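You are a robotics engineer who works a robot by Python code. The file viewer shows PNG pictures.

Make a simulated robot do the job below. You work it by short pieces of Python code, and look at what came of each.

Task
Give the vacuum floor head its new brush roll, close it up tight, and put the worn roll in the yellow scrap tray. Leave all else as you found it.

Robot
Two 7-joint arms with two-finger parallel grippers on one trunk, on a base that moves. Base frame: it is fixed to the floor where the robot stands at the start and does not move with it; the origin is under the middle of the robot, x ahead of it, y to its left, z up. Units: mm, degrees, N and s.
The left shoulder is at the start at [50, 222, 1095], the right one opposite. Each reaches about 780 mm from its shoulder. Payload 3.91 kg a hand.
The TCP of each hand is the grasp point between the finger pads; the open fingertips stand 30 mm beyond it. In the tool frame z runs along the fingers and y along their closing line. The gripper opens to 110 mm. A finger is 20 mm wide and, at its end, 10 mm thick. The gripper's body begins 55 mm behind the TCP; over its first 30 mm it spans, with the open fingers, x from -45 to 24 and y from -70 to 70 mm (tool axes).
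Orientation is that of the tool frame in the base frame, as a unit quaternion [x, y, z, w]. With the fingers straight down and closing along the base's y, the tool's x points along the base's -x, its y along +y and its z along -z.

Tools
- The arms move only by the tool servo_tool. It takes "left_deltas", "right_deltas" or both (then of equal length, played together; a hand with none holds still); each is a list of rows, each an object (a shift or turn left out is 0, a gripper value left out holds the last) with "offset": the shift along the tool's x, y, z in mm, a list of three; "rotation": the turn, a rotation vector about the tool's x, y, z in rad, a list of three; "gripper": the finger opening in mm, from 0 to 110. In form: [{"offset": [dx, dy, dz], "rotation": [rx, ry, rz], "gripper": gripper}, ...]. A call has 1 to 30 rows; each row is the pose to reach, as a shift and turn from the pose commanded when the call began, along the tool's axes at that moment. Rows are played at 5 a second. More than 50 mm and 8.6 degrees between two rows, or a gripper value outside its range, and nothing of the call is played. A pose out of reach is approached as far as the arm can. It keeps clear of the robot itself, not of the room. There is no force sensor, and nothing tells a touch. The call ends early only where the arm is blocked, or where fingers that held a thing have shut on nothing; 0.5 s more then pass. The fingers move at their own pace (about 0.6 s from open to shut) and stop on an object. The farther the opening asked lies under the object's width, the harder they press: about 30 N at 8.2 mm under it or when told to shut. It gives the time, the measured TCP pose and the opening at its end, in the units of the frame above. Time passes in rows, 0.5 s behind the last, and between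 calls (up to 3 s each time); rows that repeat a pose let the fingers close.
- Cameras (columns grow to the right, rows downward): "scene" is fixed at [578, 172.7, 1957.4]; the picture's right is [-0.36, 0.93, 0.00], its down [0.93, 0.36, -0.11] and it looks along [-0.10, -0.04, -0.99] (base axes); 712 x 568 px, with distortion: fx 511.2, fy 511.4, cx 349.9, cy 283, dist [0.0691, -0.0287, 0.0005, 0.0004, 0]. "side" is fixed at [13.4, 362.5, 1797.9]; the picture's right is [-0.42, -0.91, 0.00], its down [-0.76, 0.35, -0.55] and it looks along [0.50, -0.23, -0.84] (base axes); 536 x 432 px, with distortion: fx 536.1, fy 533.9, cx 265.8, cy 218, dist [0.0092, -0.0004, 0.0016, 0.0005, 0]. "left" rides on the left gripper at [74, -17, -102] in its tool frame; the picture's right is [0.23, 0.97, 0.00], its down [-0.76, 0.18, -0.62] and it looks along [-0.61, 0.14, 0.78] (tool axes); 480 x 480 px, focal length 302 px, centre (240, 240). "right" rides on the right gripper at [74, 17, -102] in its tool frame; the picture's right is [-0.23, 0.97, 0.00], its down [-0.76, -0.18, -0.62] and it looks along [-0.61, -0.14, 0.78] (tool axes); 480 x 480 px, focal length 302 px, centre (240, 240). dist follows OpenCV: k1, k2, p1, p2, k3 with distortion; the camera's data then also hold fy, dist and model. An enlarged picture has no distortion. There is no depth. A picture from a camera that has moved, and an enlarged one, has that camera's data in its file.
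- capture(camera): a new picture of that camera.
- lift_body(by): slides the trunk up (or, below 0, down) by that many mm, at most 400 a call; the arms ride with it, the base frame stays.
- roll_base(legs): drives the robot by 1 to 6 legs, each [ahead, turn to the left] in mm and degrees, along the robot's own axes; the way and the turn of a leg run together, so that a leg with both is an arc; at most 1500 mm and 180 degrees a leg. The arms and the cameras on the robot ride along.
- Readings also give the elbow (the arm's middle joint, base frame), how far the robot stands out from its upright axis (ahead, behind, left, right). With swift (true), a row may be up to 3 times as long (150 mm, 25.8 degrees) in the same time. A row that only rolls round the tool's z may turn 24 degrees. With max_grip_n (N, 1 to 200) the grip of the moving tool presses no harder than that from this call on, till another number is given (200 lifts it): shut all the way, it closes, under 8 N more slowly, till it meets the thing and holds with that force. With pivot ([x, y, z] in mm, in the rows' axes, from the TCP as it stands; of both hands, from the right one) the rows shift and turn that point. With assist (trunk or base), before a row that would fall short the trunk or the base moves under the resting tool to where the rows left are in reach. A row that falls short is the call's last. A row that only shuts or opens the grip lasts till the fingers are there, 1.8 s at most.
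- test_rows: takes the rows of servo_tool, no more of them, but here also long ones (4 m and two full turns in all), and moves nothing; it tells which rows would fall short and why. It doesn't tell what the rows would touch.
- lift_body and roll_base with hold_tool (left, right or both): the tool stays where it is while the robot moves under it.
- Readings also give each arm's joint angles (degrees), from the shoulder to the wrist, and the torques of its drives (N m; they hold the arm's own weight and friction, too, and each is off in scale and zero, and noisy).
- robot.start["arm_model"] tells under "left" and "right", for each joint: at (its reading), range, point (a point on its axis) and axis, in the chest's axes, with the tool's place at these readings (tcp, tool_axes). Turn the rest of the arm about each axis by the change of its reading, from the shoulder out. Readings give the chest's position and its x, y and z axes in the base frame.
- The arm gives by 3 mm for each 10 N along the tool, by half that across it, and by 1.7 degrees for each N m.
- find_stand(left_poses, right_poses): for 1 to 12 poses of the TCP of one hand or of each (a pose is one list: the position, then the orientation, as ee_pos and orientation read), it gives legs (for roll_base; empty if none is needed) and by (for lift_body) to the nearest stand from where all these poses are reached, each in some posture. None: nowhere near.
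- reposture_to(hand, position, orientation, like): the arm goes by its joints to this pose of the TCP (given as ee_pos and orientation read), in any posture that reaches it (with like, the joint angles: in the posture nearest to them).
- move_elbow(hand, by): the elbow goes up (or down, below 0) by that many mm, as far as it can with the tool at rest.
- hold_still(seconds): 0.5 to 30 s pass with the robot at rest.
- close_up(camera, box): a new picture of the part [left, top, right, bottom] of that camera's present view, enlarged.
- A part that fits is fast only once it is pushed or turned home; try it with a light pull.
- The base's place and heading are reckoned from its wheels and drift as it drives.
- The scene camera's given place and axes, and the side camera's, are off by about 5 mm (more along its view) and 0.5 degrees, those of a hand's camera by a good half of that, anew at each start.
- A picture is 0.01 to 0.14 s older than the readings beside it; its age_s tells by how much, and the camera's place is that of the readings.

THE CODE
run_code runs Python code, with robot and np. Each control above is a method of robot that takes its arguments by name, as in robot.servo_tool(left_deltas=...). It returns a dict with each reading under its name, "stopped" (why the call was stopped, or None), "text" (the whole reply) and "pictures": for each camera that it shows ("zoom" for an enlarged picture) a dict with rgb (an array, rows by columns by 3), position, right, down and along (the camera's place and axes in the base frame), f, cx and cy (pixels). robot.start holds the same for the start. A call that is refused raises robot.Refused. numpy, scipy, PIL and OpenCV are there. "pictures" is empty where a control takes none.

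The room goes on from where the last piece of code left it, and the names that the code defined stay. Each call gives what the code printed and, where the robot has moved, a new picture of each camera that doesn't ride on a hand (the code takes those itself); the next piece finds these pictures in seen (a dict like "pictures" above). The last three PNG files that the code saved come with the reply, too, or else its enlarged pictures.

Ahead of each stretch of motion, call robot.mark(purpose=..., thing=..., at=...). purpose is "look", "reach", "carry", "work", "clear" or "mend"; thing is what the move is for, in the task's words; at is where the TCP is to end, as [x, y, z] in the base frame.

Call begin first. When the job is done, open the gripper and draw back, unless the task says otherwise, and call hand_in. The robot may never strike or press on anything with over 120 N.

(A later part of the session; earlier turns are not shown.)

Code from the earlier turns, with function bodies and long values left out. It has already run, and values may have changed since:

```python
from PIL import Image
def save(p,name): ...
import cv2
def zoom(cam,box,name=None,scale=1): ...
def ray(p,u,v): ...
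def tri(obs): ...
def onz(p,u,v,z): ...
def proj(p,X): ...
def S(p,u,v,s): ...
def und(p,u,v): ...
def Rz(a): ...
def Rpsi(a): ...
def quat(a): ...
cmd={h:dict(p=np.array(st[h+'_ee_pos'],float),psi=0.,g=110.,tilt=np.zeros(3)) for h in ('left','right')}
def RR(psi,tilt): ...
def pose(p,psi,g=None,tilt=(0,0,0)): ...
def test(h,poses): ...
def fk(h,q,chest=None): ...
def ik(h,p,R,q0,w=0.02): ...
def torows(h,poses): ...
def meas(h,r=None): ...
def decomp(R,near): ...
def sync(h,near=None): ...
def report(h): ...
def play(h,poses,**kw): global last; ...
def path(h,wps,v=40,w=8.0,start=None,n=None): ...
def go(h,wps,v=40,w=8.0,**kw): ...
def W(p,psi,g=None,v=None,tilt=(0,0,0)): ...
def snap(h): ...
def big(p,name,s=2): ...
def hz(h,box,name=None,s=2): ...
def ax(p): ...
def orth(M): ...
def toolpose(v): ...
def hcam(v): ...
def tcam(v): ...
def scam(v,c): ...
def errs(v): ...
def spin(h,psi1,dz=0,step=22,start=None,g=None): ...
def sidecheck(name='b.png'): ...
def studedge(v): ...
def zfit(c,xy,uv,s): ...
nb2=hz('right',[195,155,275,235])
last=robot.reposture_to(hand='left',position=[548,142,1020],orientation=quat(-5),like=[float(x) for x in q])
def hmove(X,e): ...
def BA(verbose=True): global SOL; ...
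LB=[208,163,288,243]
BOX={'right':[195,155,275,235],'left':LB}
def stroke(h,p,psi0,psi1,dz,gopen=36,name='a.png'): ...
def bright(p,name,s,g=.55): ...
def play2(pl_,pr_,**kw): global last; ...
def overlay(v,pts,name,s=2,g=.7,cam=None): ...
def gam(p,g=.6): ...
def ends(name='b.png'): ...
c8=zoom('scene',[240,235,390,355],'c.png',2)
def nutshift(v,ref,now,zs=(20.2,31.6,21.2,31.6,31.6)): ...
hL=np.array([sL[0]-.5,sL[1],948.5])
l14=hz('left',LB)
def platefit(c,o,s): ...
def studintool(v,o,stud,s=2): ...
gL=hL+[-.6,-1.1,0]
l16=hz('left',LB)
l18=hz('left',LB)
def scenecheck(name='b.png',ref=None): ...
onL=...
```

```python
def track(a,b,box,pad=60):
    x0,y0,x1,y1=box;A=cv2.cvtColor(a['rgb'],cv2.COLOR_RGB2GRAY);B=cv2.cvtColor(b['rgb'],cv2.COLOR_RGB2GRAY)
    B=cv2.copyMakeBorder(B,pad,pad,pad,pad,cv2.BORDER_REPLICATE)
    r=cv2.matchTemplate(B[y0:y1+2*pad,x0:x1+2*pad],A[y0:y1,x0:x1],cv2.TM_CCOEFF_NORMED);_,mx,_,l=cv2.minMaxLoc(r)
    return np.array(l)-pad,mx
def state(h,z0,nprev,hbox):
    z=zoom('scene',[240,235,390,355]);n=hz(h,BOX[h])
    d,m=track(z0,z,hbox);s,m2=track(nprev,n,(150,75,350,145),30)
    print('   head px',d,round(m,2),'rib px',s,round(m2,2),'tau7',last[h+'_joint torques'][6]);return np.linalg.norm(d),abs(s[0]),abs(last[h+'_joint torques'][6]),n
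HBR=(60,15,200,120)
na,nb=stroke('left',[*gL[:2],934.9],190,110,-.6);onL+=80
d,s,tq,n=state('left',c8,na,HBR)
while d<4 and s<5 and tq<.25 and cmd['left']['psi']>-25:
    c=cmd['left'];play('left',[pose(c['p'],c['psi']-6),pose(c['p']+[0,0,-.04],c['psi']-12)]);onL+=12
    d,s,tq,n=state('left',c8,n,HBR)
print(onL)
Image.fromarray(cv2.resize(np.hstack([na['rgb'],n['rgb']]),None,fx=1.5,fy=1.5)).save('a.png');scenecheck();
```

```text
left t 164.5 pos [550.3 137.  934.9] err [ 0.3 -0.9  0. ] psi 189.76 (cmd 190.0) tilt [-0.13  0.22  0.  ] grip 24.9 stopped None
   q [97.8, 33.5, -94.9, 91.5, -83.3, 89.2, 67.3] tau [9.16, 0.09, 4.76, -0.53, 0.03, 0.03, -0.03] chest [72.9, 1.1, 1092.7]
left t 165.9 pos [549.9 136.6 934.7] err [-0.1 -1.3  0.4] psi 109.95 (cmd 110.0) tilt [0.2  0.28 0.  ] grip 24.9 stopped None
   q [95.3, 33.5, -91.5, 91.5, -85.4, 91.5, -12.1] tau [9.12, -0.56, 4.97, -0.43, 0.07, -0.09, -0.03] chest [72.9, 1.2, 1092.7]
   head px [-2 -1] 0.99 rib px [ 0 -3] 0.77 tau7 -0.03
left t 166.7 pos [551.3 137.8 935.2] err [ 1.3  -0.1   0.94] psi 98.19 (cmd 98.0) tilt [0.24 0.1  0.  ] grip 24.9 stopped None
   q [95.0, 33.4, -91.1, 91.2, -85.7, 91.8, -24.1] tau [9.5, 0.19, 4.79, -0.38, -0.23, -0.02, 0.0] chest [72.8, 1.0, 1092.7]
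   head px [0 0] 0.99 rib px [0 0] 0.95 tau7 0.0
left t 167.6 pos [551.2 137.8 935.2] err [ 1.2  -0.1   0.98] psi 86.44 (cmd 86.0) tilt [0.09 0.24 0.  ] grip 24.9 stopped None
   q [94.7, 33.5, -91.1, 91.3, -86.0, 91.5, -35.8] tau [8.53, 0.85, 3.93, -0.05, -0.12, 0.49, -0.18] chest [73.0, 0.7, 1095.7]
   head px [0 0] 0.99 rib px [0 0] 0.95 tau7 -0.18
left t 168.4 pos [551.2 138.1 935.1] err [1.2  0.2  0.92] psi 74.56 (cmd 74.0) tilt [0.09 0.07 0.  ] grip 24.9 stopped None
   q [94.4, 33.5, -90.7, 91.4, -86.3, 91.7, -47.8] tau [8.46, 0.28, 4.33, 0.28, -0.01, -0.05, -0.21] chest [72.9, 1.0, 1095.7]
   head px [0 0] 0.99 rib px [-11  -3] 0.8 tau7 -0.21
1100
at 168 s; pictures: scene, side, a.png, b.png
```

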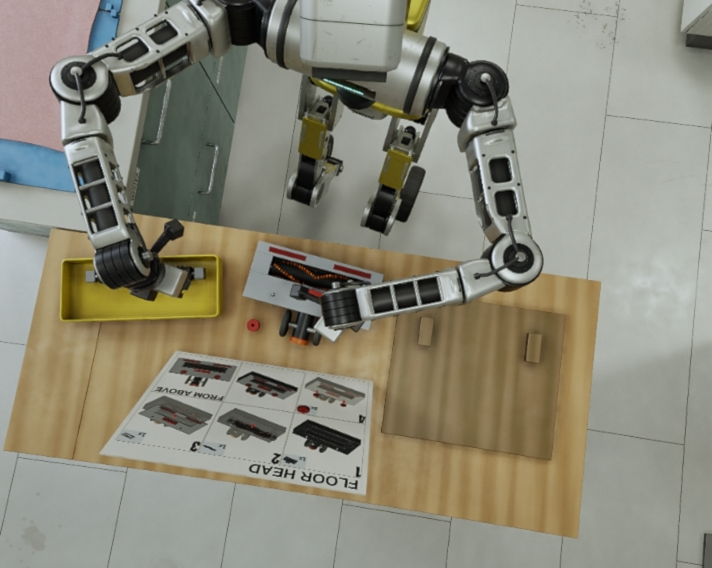

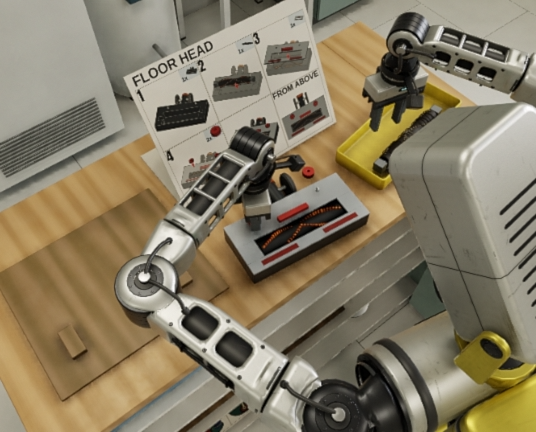

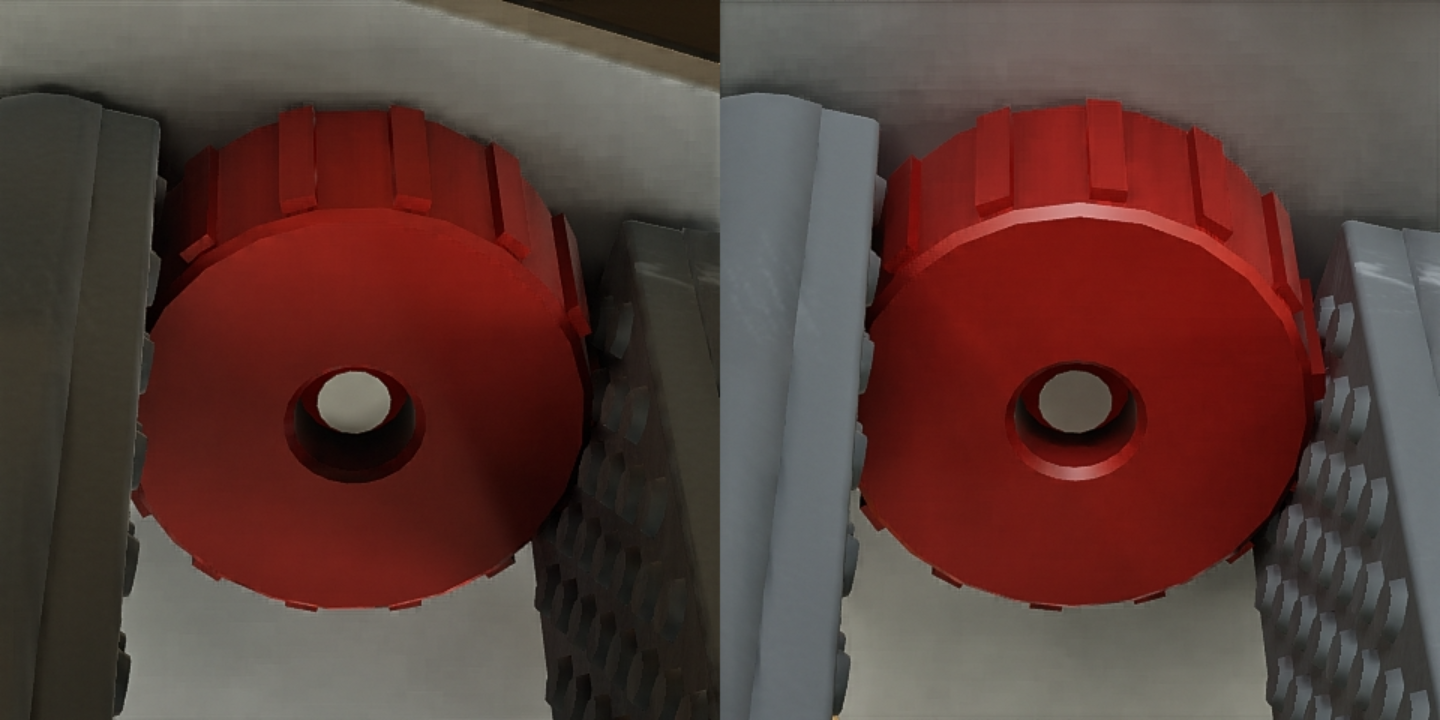

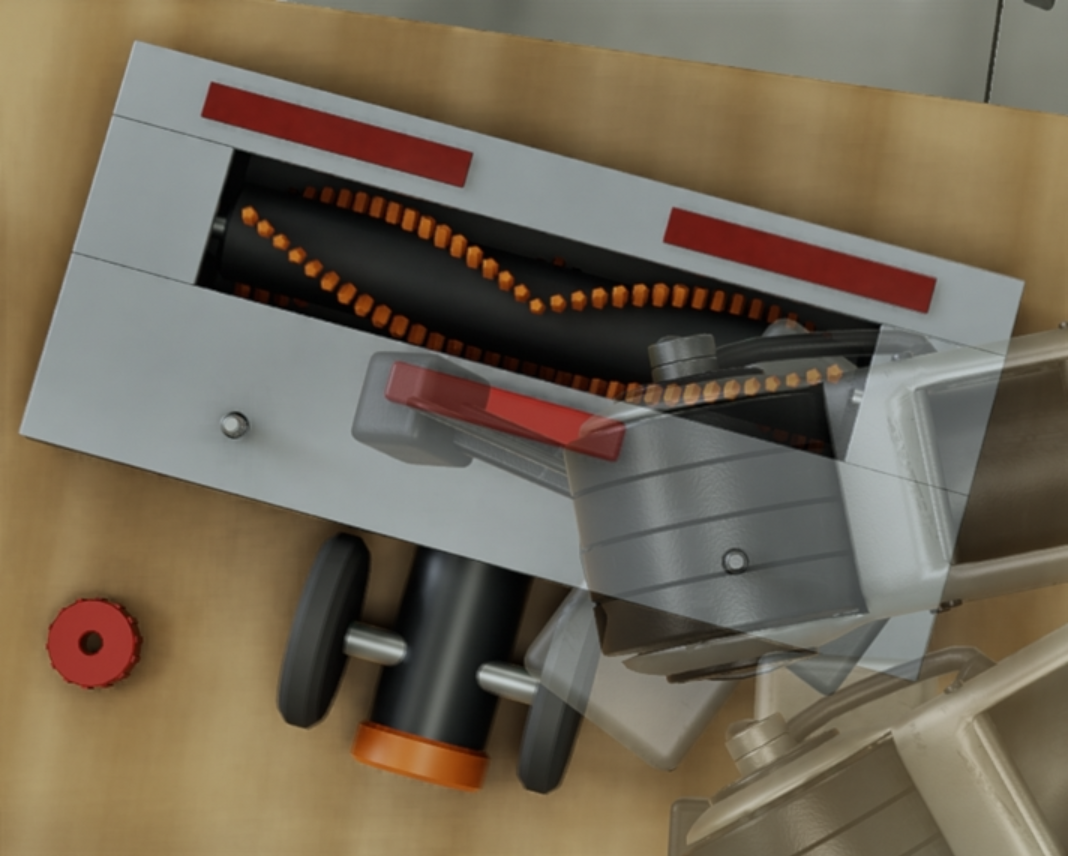

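```python
nA=n;sA=zoom('side',[236,204,276,236])
c=cmd['left'];play('left',[pose(c['p'],c['psi']-5),pose(c['p'],c['psi']-10)]);onL+=10
d,s,tq,nB=state('left',c8,nA,HBR);sB=zoom('side',[236,204,276,236])
Image.fromarray(cv2.resize(np.hstack([nA['rgb'],nB['rgb']]),None,fx=1.5,fy=1.5)).save('a.png')
Image.fromarray(np.hstack([sA['rgb'],sB['rgb']])).save('b.png')
```

```text
left t 169.0 pos [550.5 136.7 935. ] err [ 0.5  -1.2   0.82] psi 64.27 (cmd 64.0) tilt [ 0.12 -0.19  0.  ] grip 24.1 stopped None
   q [94.2, 33.6, -90.4, 91.8, -86.7, 91.8, -57.6] tau [8.87, 0.18, 4.62, 0.55, 0.38, 0.39, -0.09] chest [73.2, 1.0, 1095.7]
   head px [0 0] 0.99 rib px [-3  9] 0.84 tau7 -0.09
at 169 s; pictures: scene, side, a.png, b.png
```

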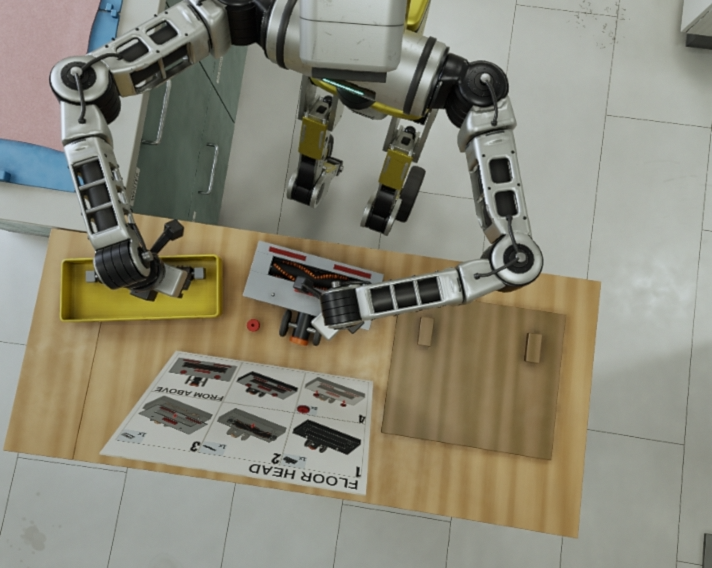

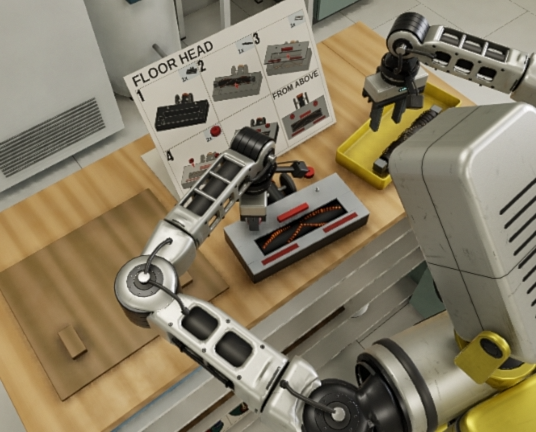

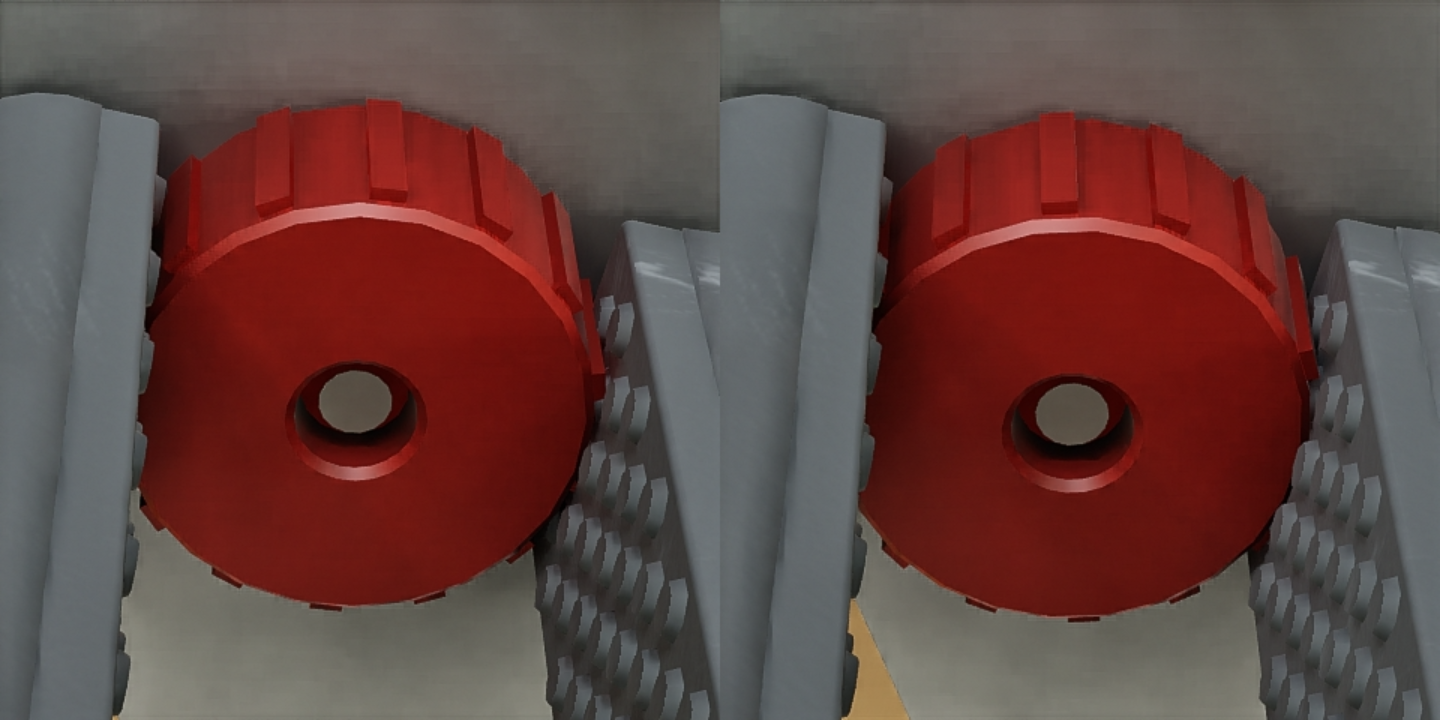

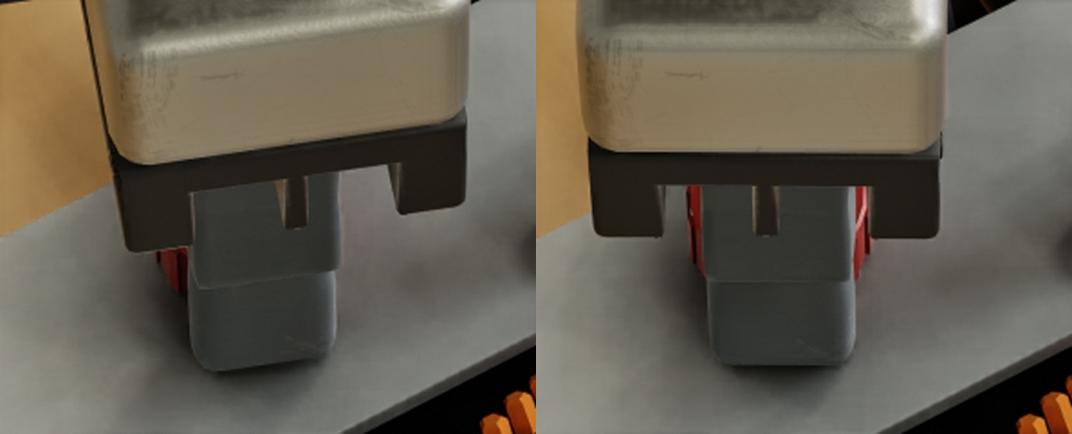

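```python
ims=[nB]
for k in range(2):
    c=cmd['left'];play('left',[pose(c['p'],c['psi']-4.5),pose(c['p'],c['psi']-9)]);onL+=9
    d,s,tq,n=state('left',c8,ims[-1],HBR);ims.append(n)
    if d>5: break
Image.fromarray(np.hstack([i['rgb'] for i in ims])).save('a.png');scenecheck();
```

```text
left t 169.7 pos [550.5 136.9 935.1] err [ 0.5  -1.    0.92] psi 55.54 (cmd 55.0) tilt [0.05 0.15 0.  ] grip 23.8 stopped None
   q [93.9, 33.6, -90.0, 91.5, -86.5, 92.1, -66.6] tau [9.56, -0.45, 4.65, -0.14, 0.07, 0.21, -0.16] chest [73.0, 1.0, 1095.7]
   head px [ 4 -6] 0.98 rib px [-9 -4] 0.82 tau7 -0.16
at 170 s; pictures: scene, side, a.png, b.png
```

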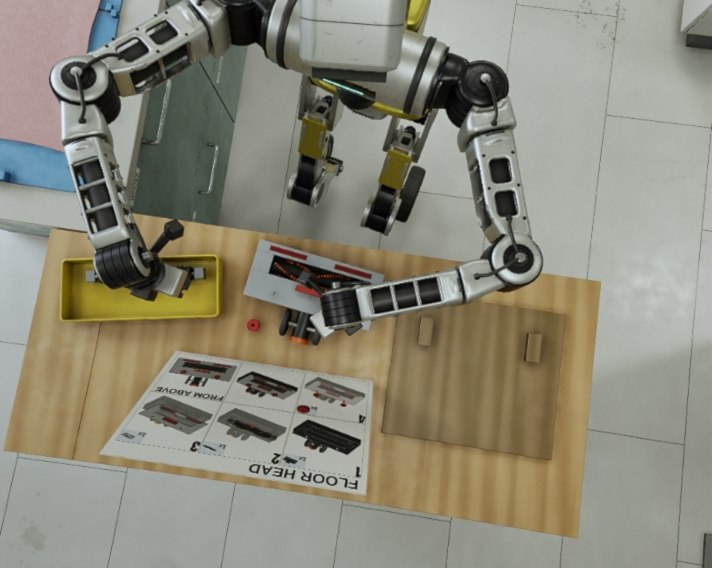

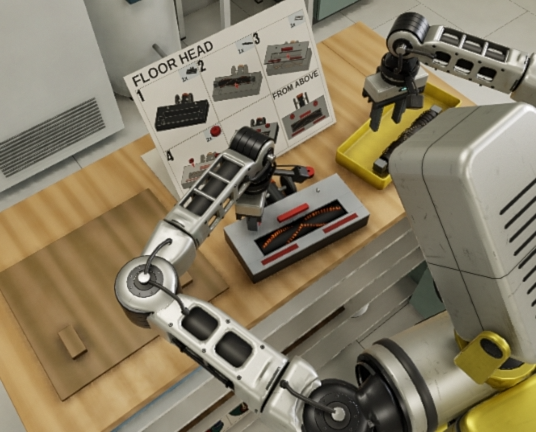

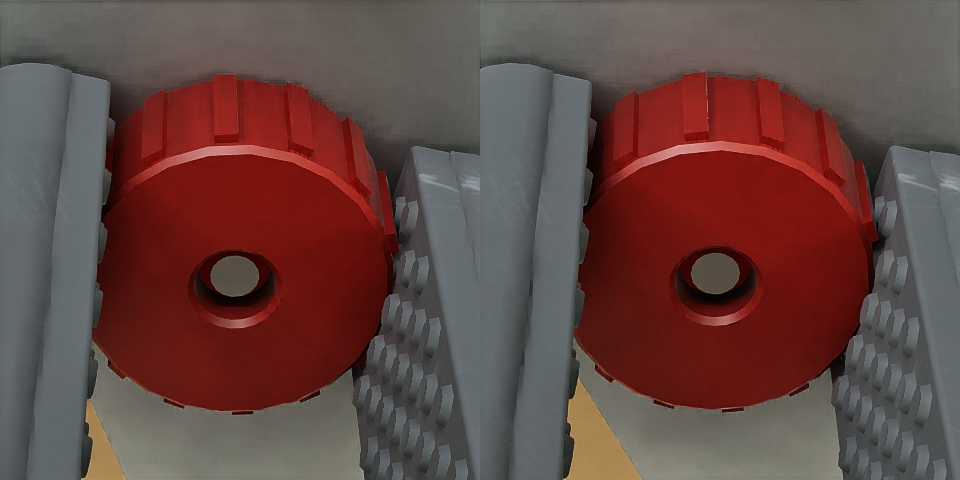

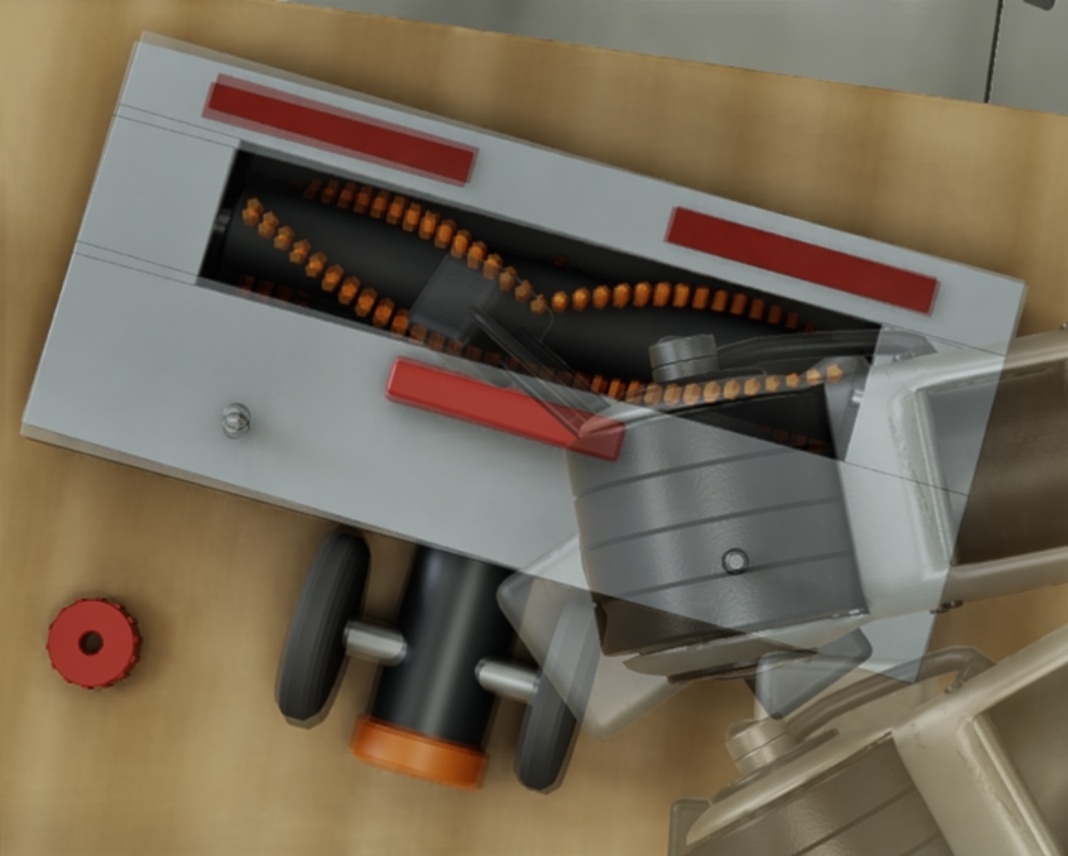

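```python
c9=zoom('scene',[240,235,390,355])
c=cmd['left'];p=c['p']+[0,0,-1.6];play('left',[pose(p,c['psi']-1),pose(p,c['psi']-6),pose(p,c['psi']-12)]);onL+=12
d,s,tq,n=state('left',c9,ims[-1],HBR);ims.append(n)
Image.fromarray(cv2.resize(np.hstack([i['rgb'] for i in ims[-2:]]),None,fx=1.5,fy=1.5)).save('a.png');scenecheck(ref=c9);
```

```text
left t 170.7 pos [550.  136.5 935.4] err [ 0.   -1.4   2.82] psi 43.79 (cmd 43.0) tilt [-0.11 -0.04 -0.  ] grip 23.8 stopped None
   q [93.7, 33.6, -89.7, 91.7, -86.9, 92.2, -78.2] tau [8.01, -0.39, 3.89, -0.07, 0.01, -0.13, -0.41] chest [72.7, 0.9, 1095.7]
   head px [ 27 -30] 0.89 rib px [-6  2] 0.84 tau7 -0.41
at 171 s; pictures: scene, side, a.png, b.png
```

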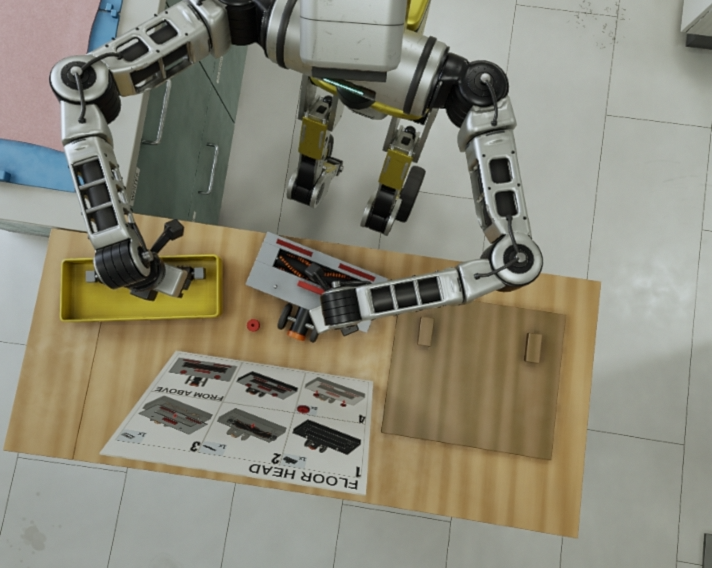

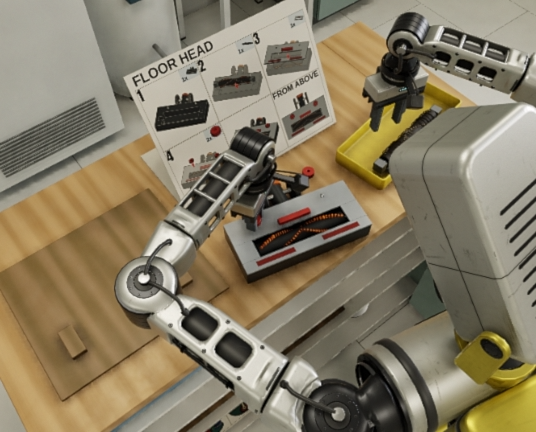

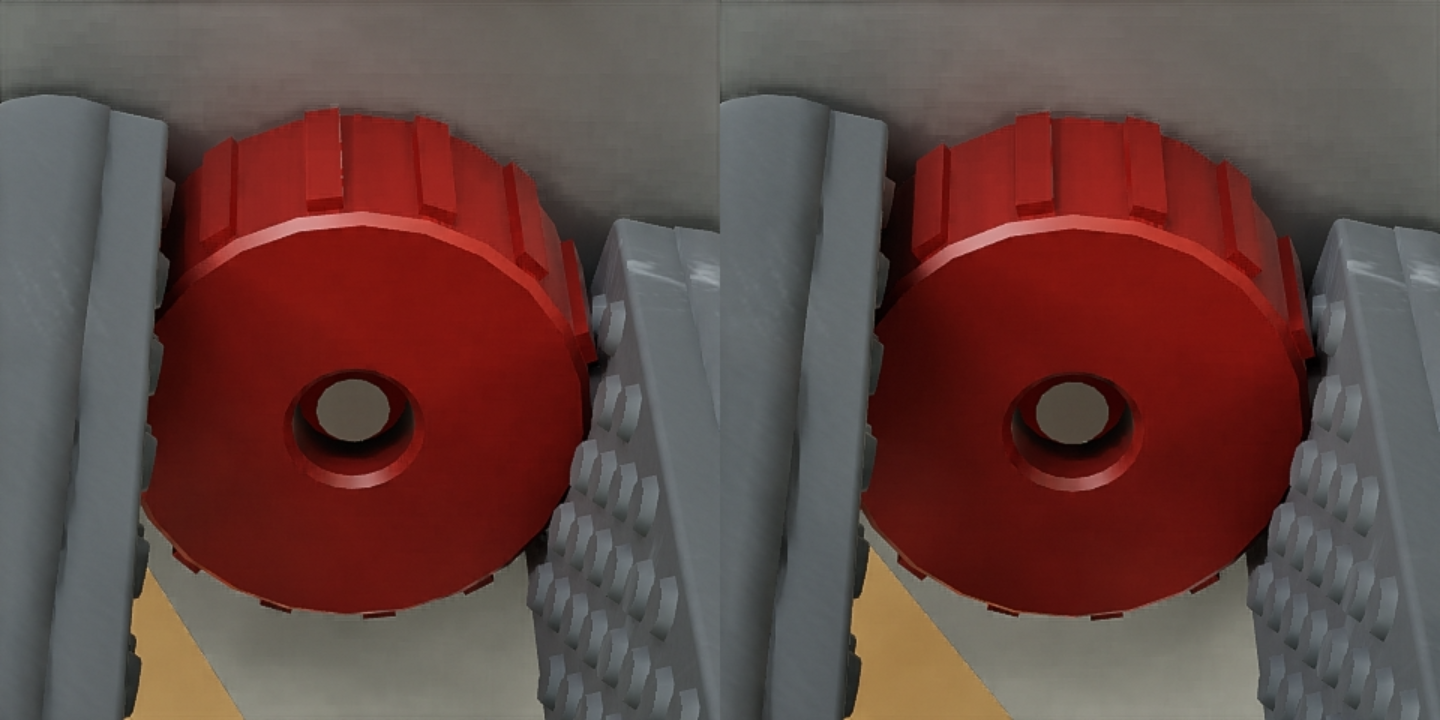

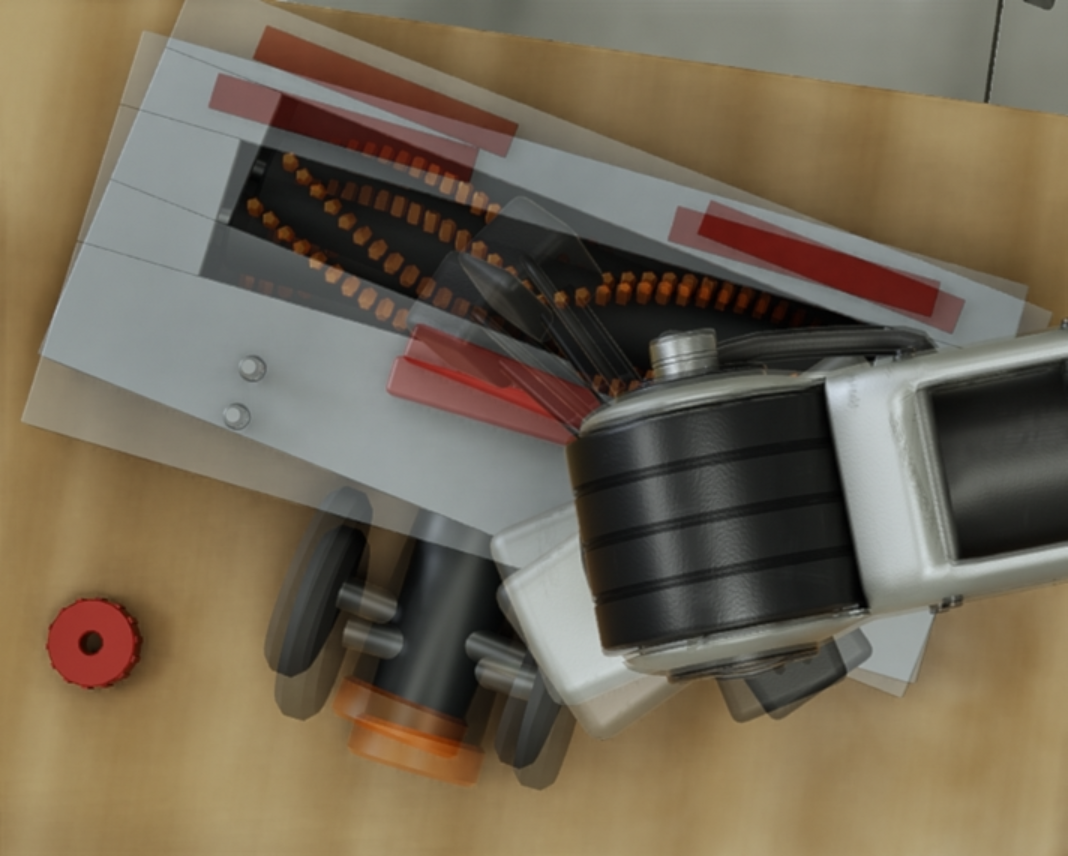

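```python
qR=np.array([641.8,-33,892.3])
robot.mark(purpose='reach',thing='right nut of the floor head',at=list(qR))
c=cmd['left'];a=pose(c['p']+[0,0,1.5],c['psi'],40)
play2([a]+path('left',[W([*gL[:2],980],43,40,v=22),W([440,320,1070],20,40)],start=a),
      path('right',[W([*qR[:2],975],30,38,v=28),W(qR,30,38,v=20)]))
r4=hz('right',BOX['right'])
Image.fromarray(cv2.resize(np.hstack([nb2['rgb'],r4['rgb']]),None,fx=1.5,fy=1.5)).save('a.png')
print((proj(tcam(r4),[0,0,20.2])+.5)*1.5-.5)
c10=zoom('scene',[240,225,390,345],'c.png',2);s10=zoom('side',[218,165,372,289],'b.png',2.5)
```

```text
left t 173.3 pos [ 439.7  321.5 1071.3] err [-0.3  1.5  1.3] psi 20.04 (cmd 20.0) tilt [-0.07 -0.25 -0.  ] grip 40.0 stopped None
   q [107.5, 68.7, -77.8, 109.5, -73.3, 114.1, -114.8] tau [5.92, -2.6, 3.79, -1.7, -0.02, 0.08, 0.06] chest [73.2, 0.9, 1095.9]
right t 173.3 pos [640.9 -32.8 892.9] err [-0.9  0.2  0.6] psi 30.13 (cmd 30.0) tilt [ 0.03 -0.11  0.  ] grip 37.8 stopped None
   q [92.6, 3.8, -99.2, 48.8, -82.1, 84.8, -165.7] tau [15.88, -0.24, 4.61, -0.22, 0.0, -0.03, 0.03] chest [73.2, 0.9, 1095.9]
[374.99 414.48]
at 173 s; pictures: scene, side, a.png, c.png, b.png
```

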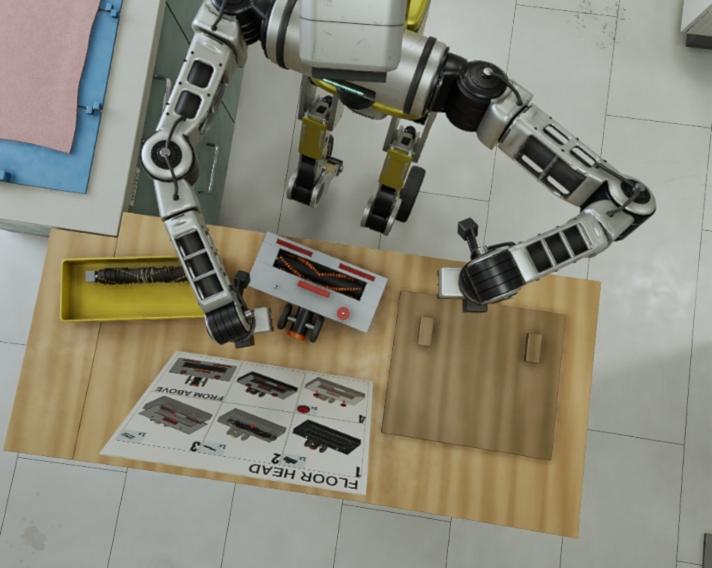

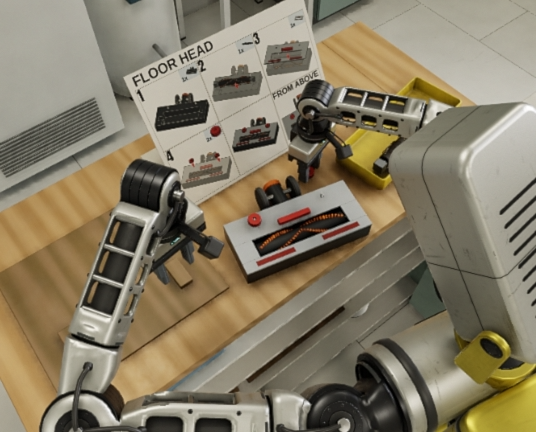

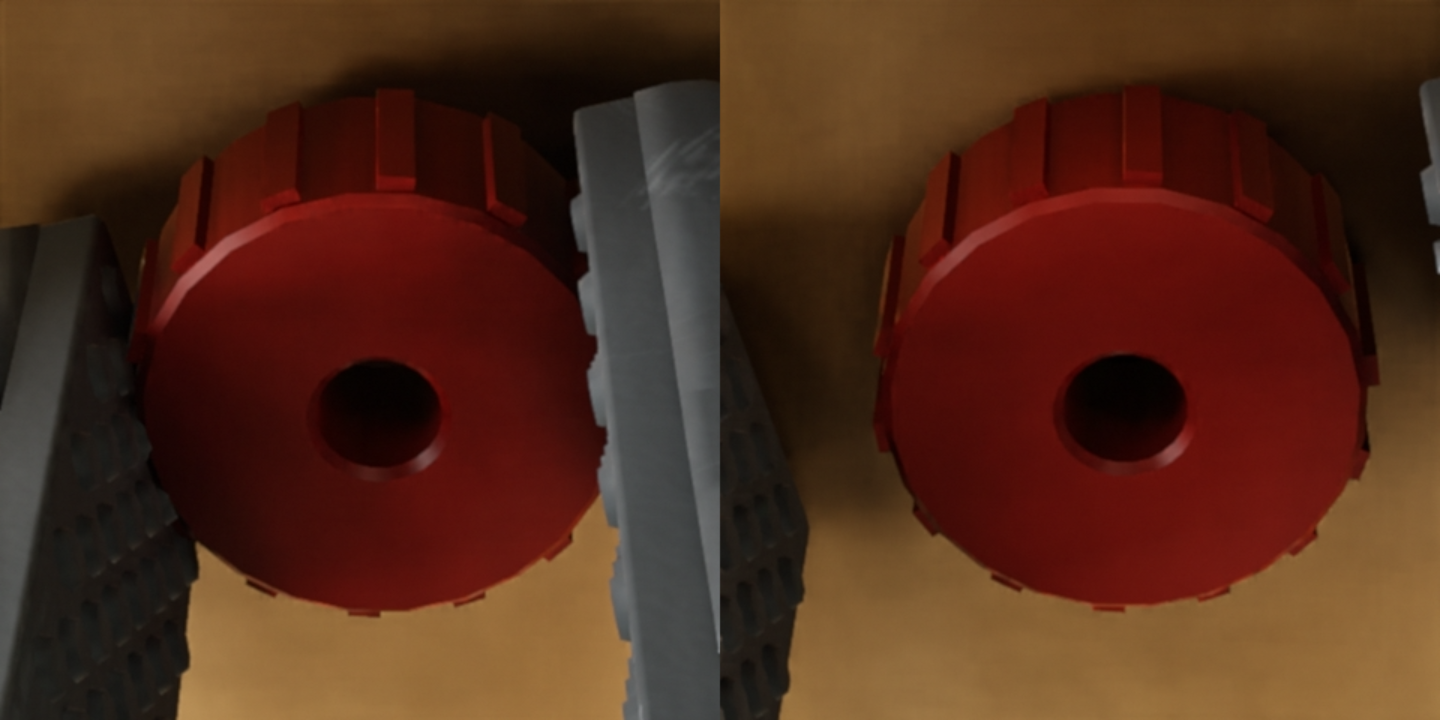

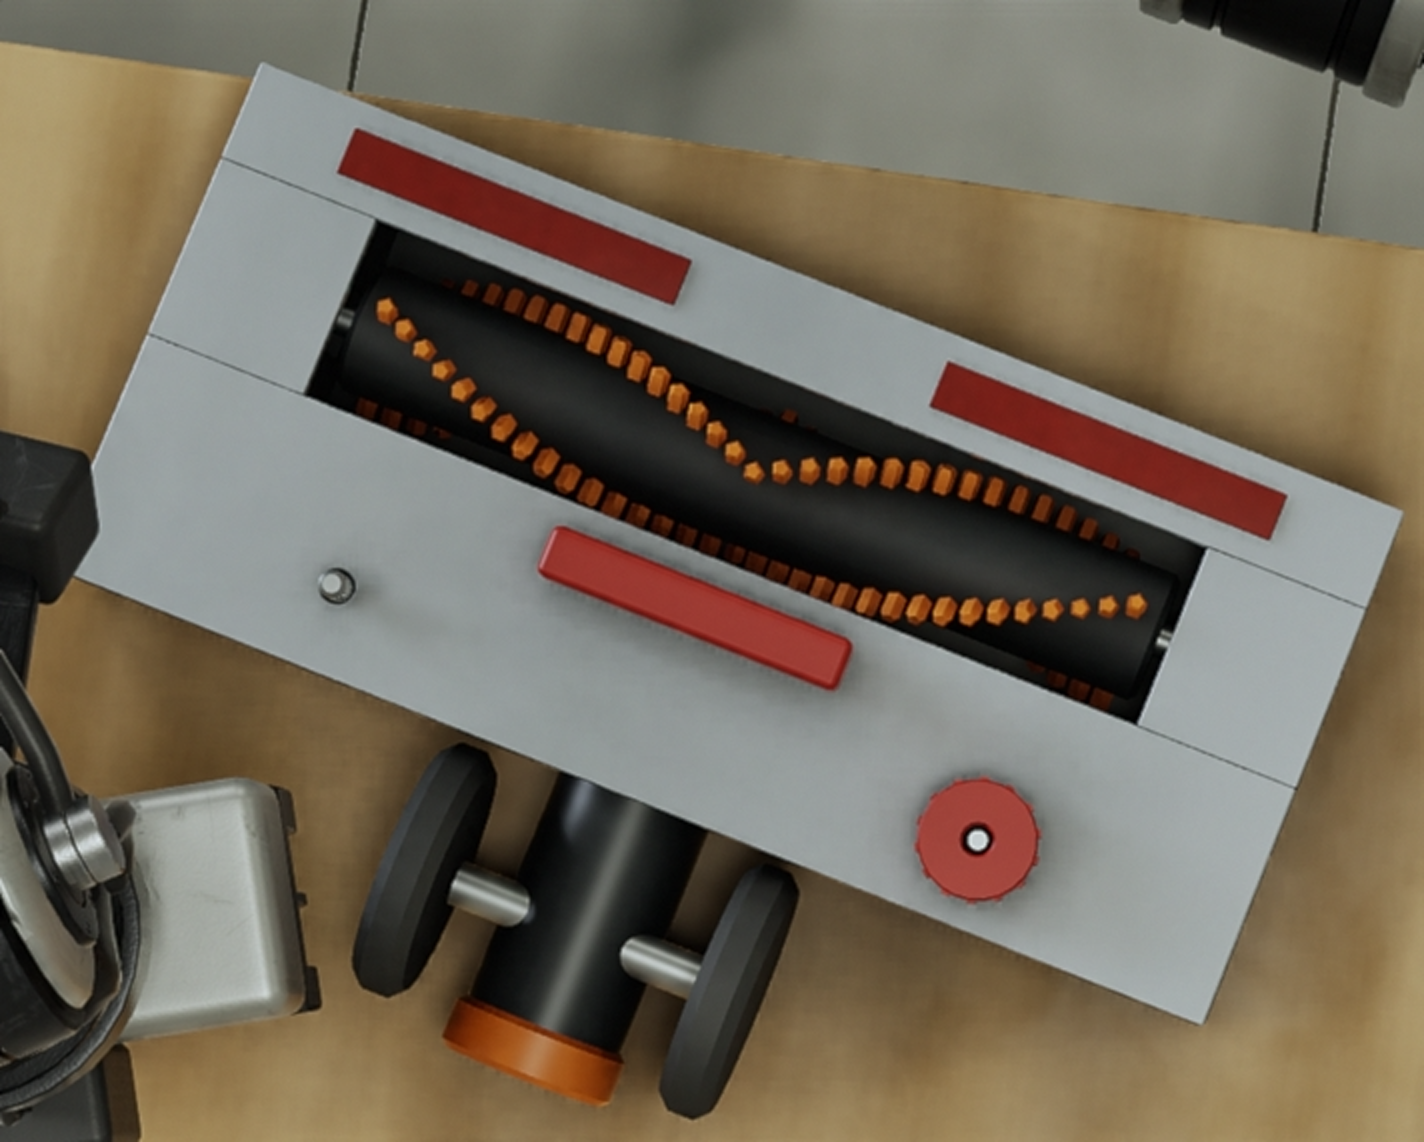

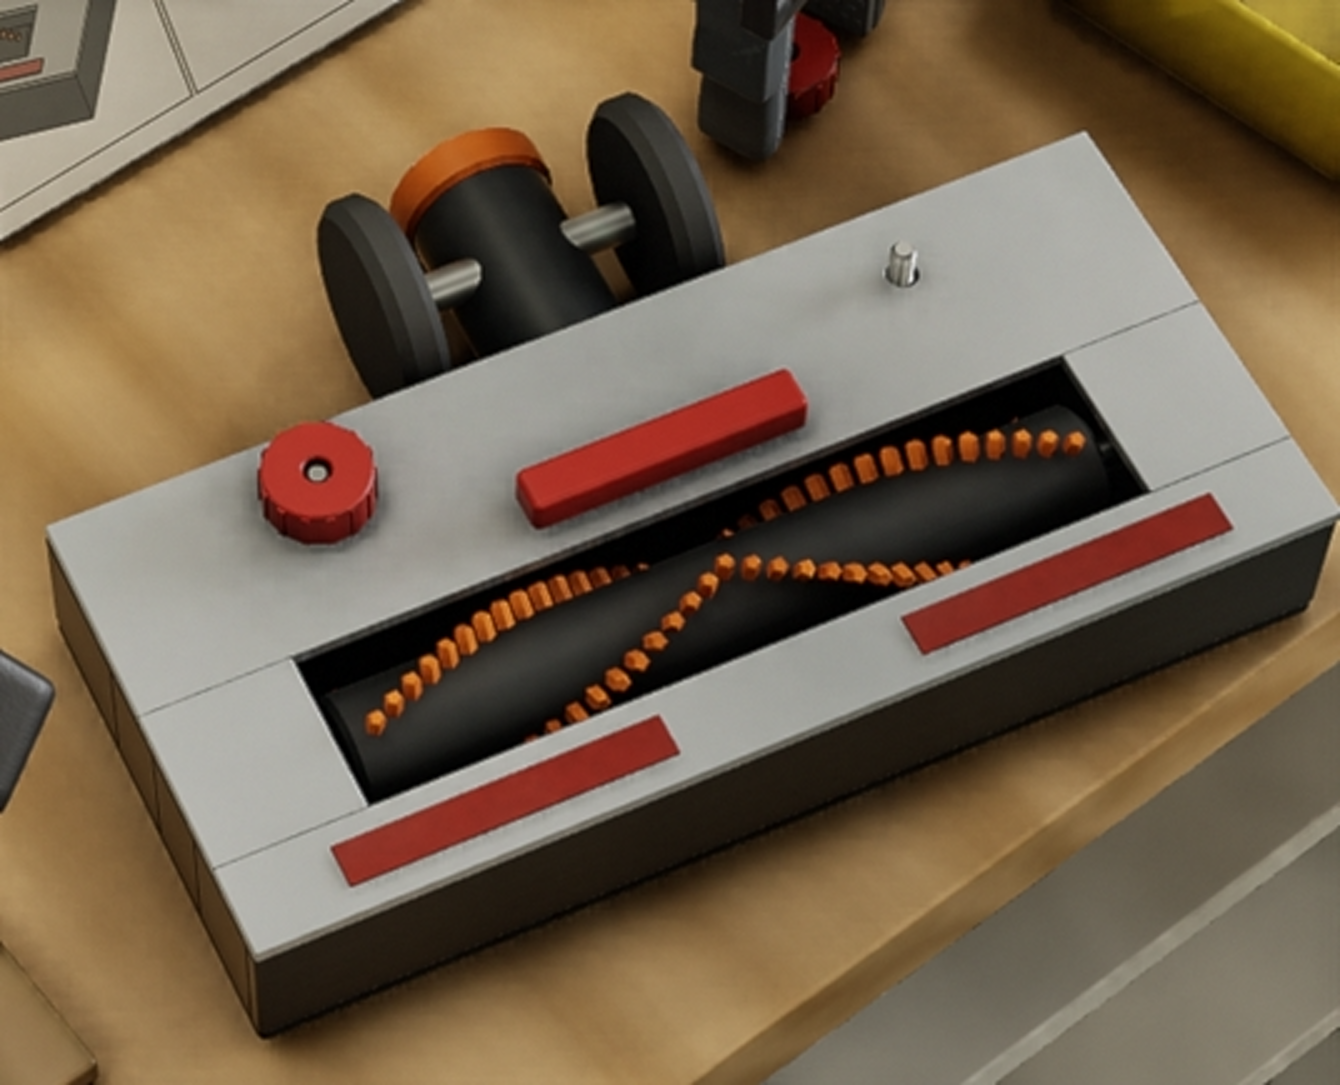

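```python
cc=scam(c10,'scene');sR=onz(*S(cc,333,584,2),912.3);print(sR,tri([S(cc,333,584,2),S(scam(s10,'side'),903,248,2.5)]))
PE,e=platefit(cc,{'NR':(262,62),'NL':(1404,512),'FL':(1204,1025),'eFL':(1297,788),'eNL':(1367,609),'wNL':(1208,547),'wFL':(1138,724),'wNR':(377,218),'wFR':(304,394),'eFR':(147,334),'eNR':(221,157)},2);print(PE,e)
ZS=(21.4,32.8,22.4,32.8,32.8);REF=[(379,418.5),(395,89),(365,617),(300,103),(206,156)]
n,res=nutshift(r4,REF,[(404,412.5),(422,85),(389,611),(327,99),(233,152)],ZS);print(n,res)
assert np.linalg.norm(n[:2])<2.5
qR2=qR+Rpsi(30)@np.array([n[0],n[1],0])*.85
robot.mark(purpose='carry',thing='right nut of the floor head',at=[sR[0],sR[1],938])
a=pose(qR2,30,0);hR=np.array([sR[0]+1.2,sR[1]-.3,948.5])
wp=[W([*qR2[:2],964],30,v=24),W([*hR[:2],964],44,v=25),W(hR,44,v=7)]
test('right',wp+[W(hR-[0,0,12],44),W(hR-[0,0,12],-120),W(hR-[0,0,12],-284)])
play('right',[pose(qR2,30,33),a]+path('right',wp,start=a))
r5=hz('right',BOX['right']);r6=hz('right',[100,0,390,290],'b.png')
Image.fromarray(cv2.resize(np.hstack([nb2['rgb'],r5['rgb']]),None,fx=1.5,fy=1.5)).save('a.png')
s11=zoom('side',[292,166,352,214],'c.png',2)
```

```text
[549.23 -12.11 912.3 ] (array([549.2 , -12.15, 912.8 ]), [0.12908582090438772, 0.12908582090450443])
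[-14.18   2.25  -6.42] 2.6869665258568602
[-1.48  1.28 22.27] [ 1.22  0.32 -0.97  0.12  0.71 -0.36 -0.54  0.06 -0.39 -0.17]
every row is in reach
right t 176.2 pos [550.6 -14.2 947.8] err [ 0.17 -1.79 -0.7 ] psi 44.05 (cmd 44.0) tilt [0.21 0.09 0.  ] grip 24.4 stopped None
   q [100.7, 12.8, -97.0, 79.1, -78.7, 87.3, -158.5] tau [13.55, 0.82, 6.04, -0.97, 0.04, -0.02, -0.04] chest [73.0, 1.0, 1095.3]
at 176 s; pictures: scene, side, b.png, a.png, c.png
```

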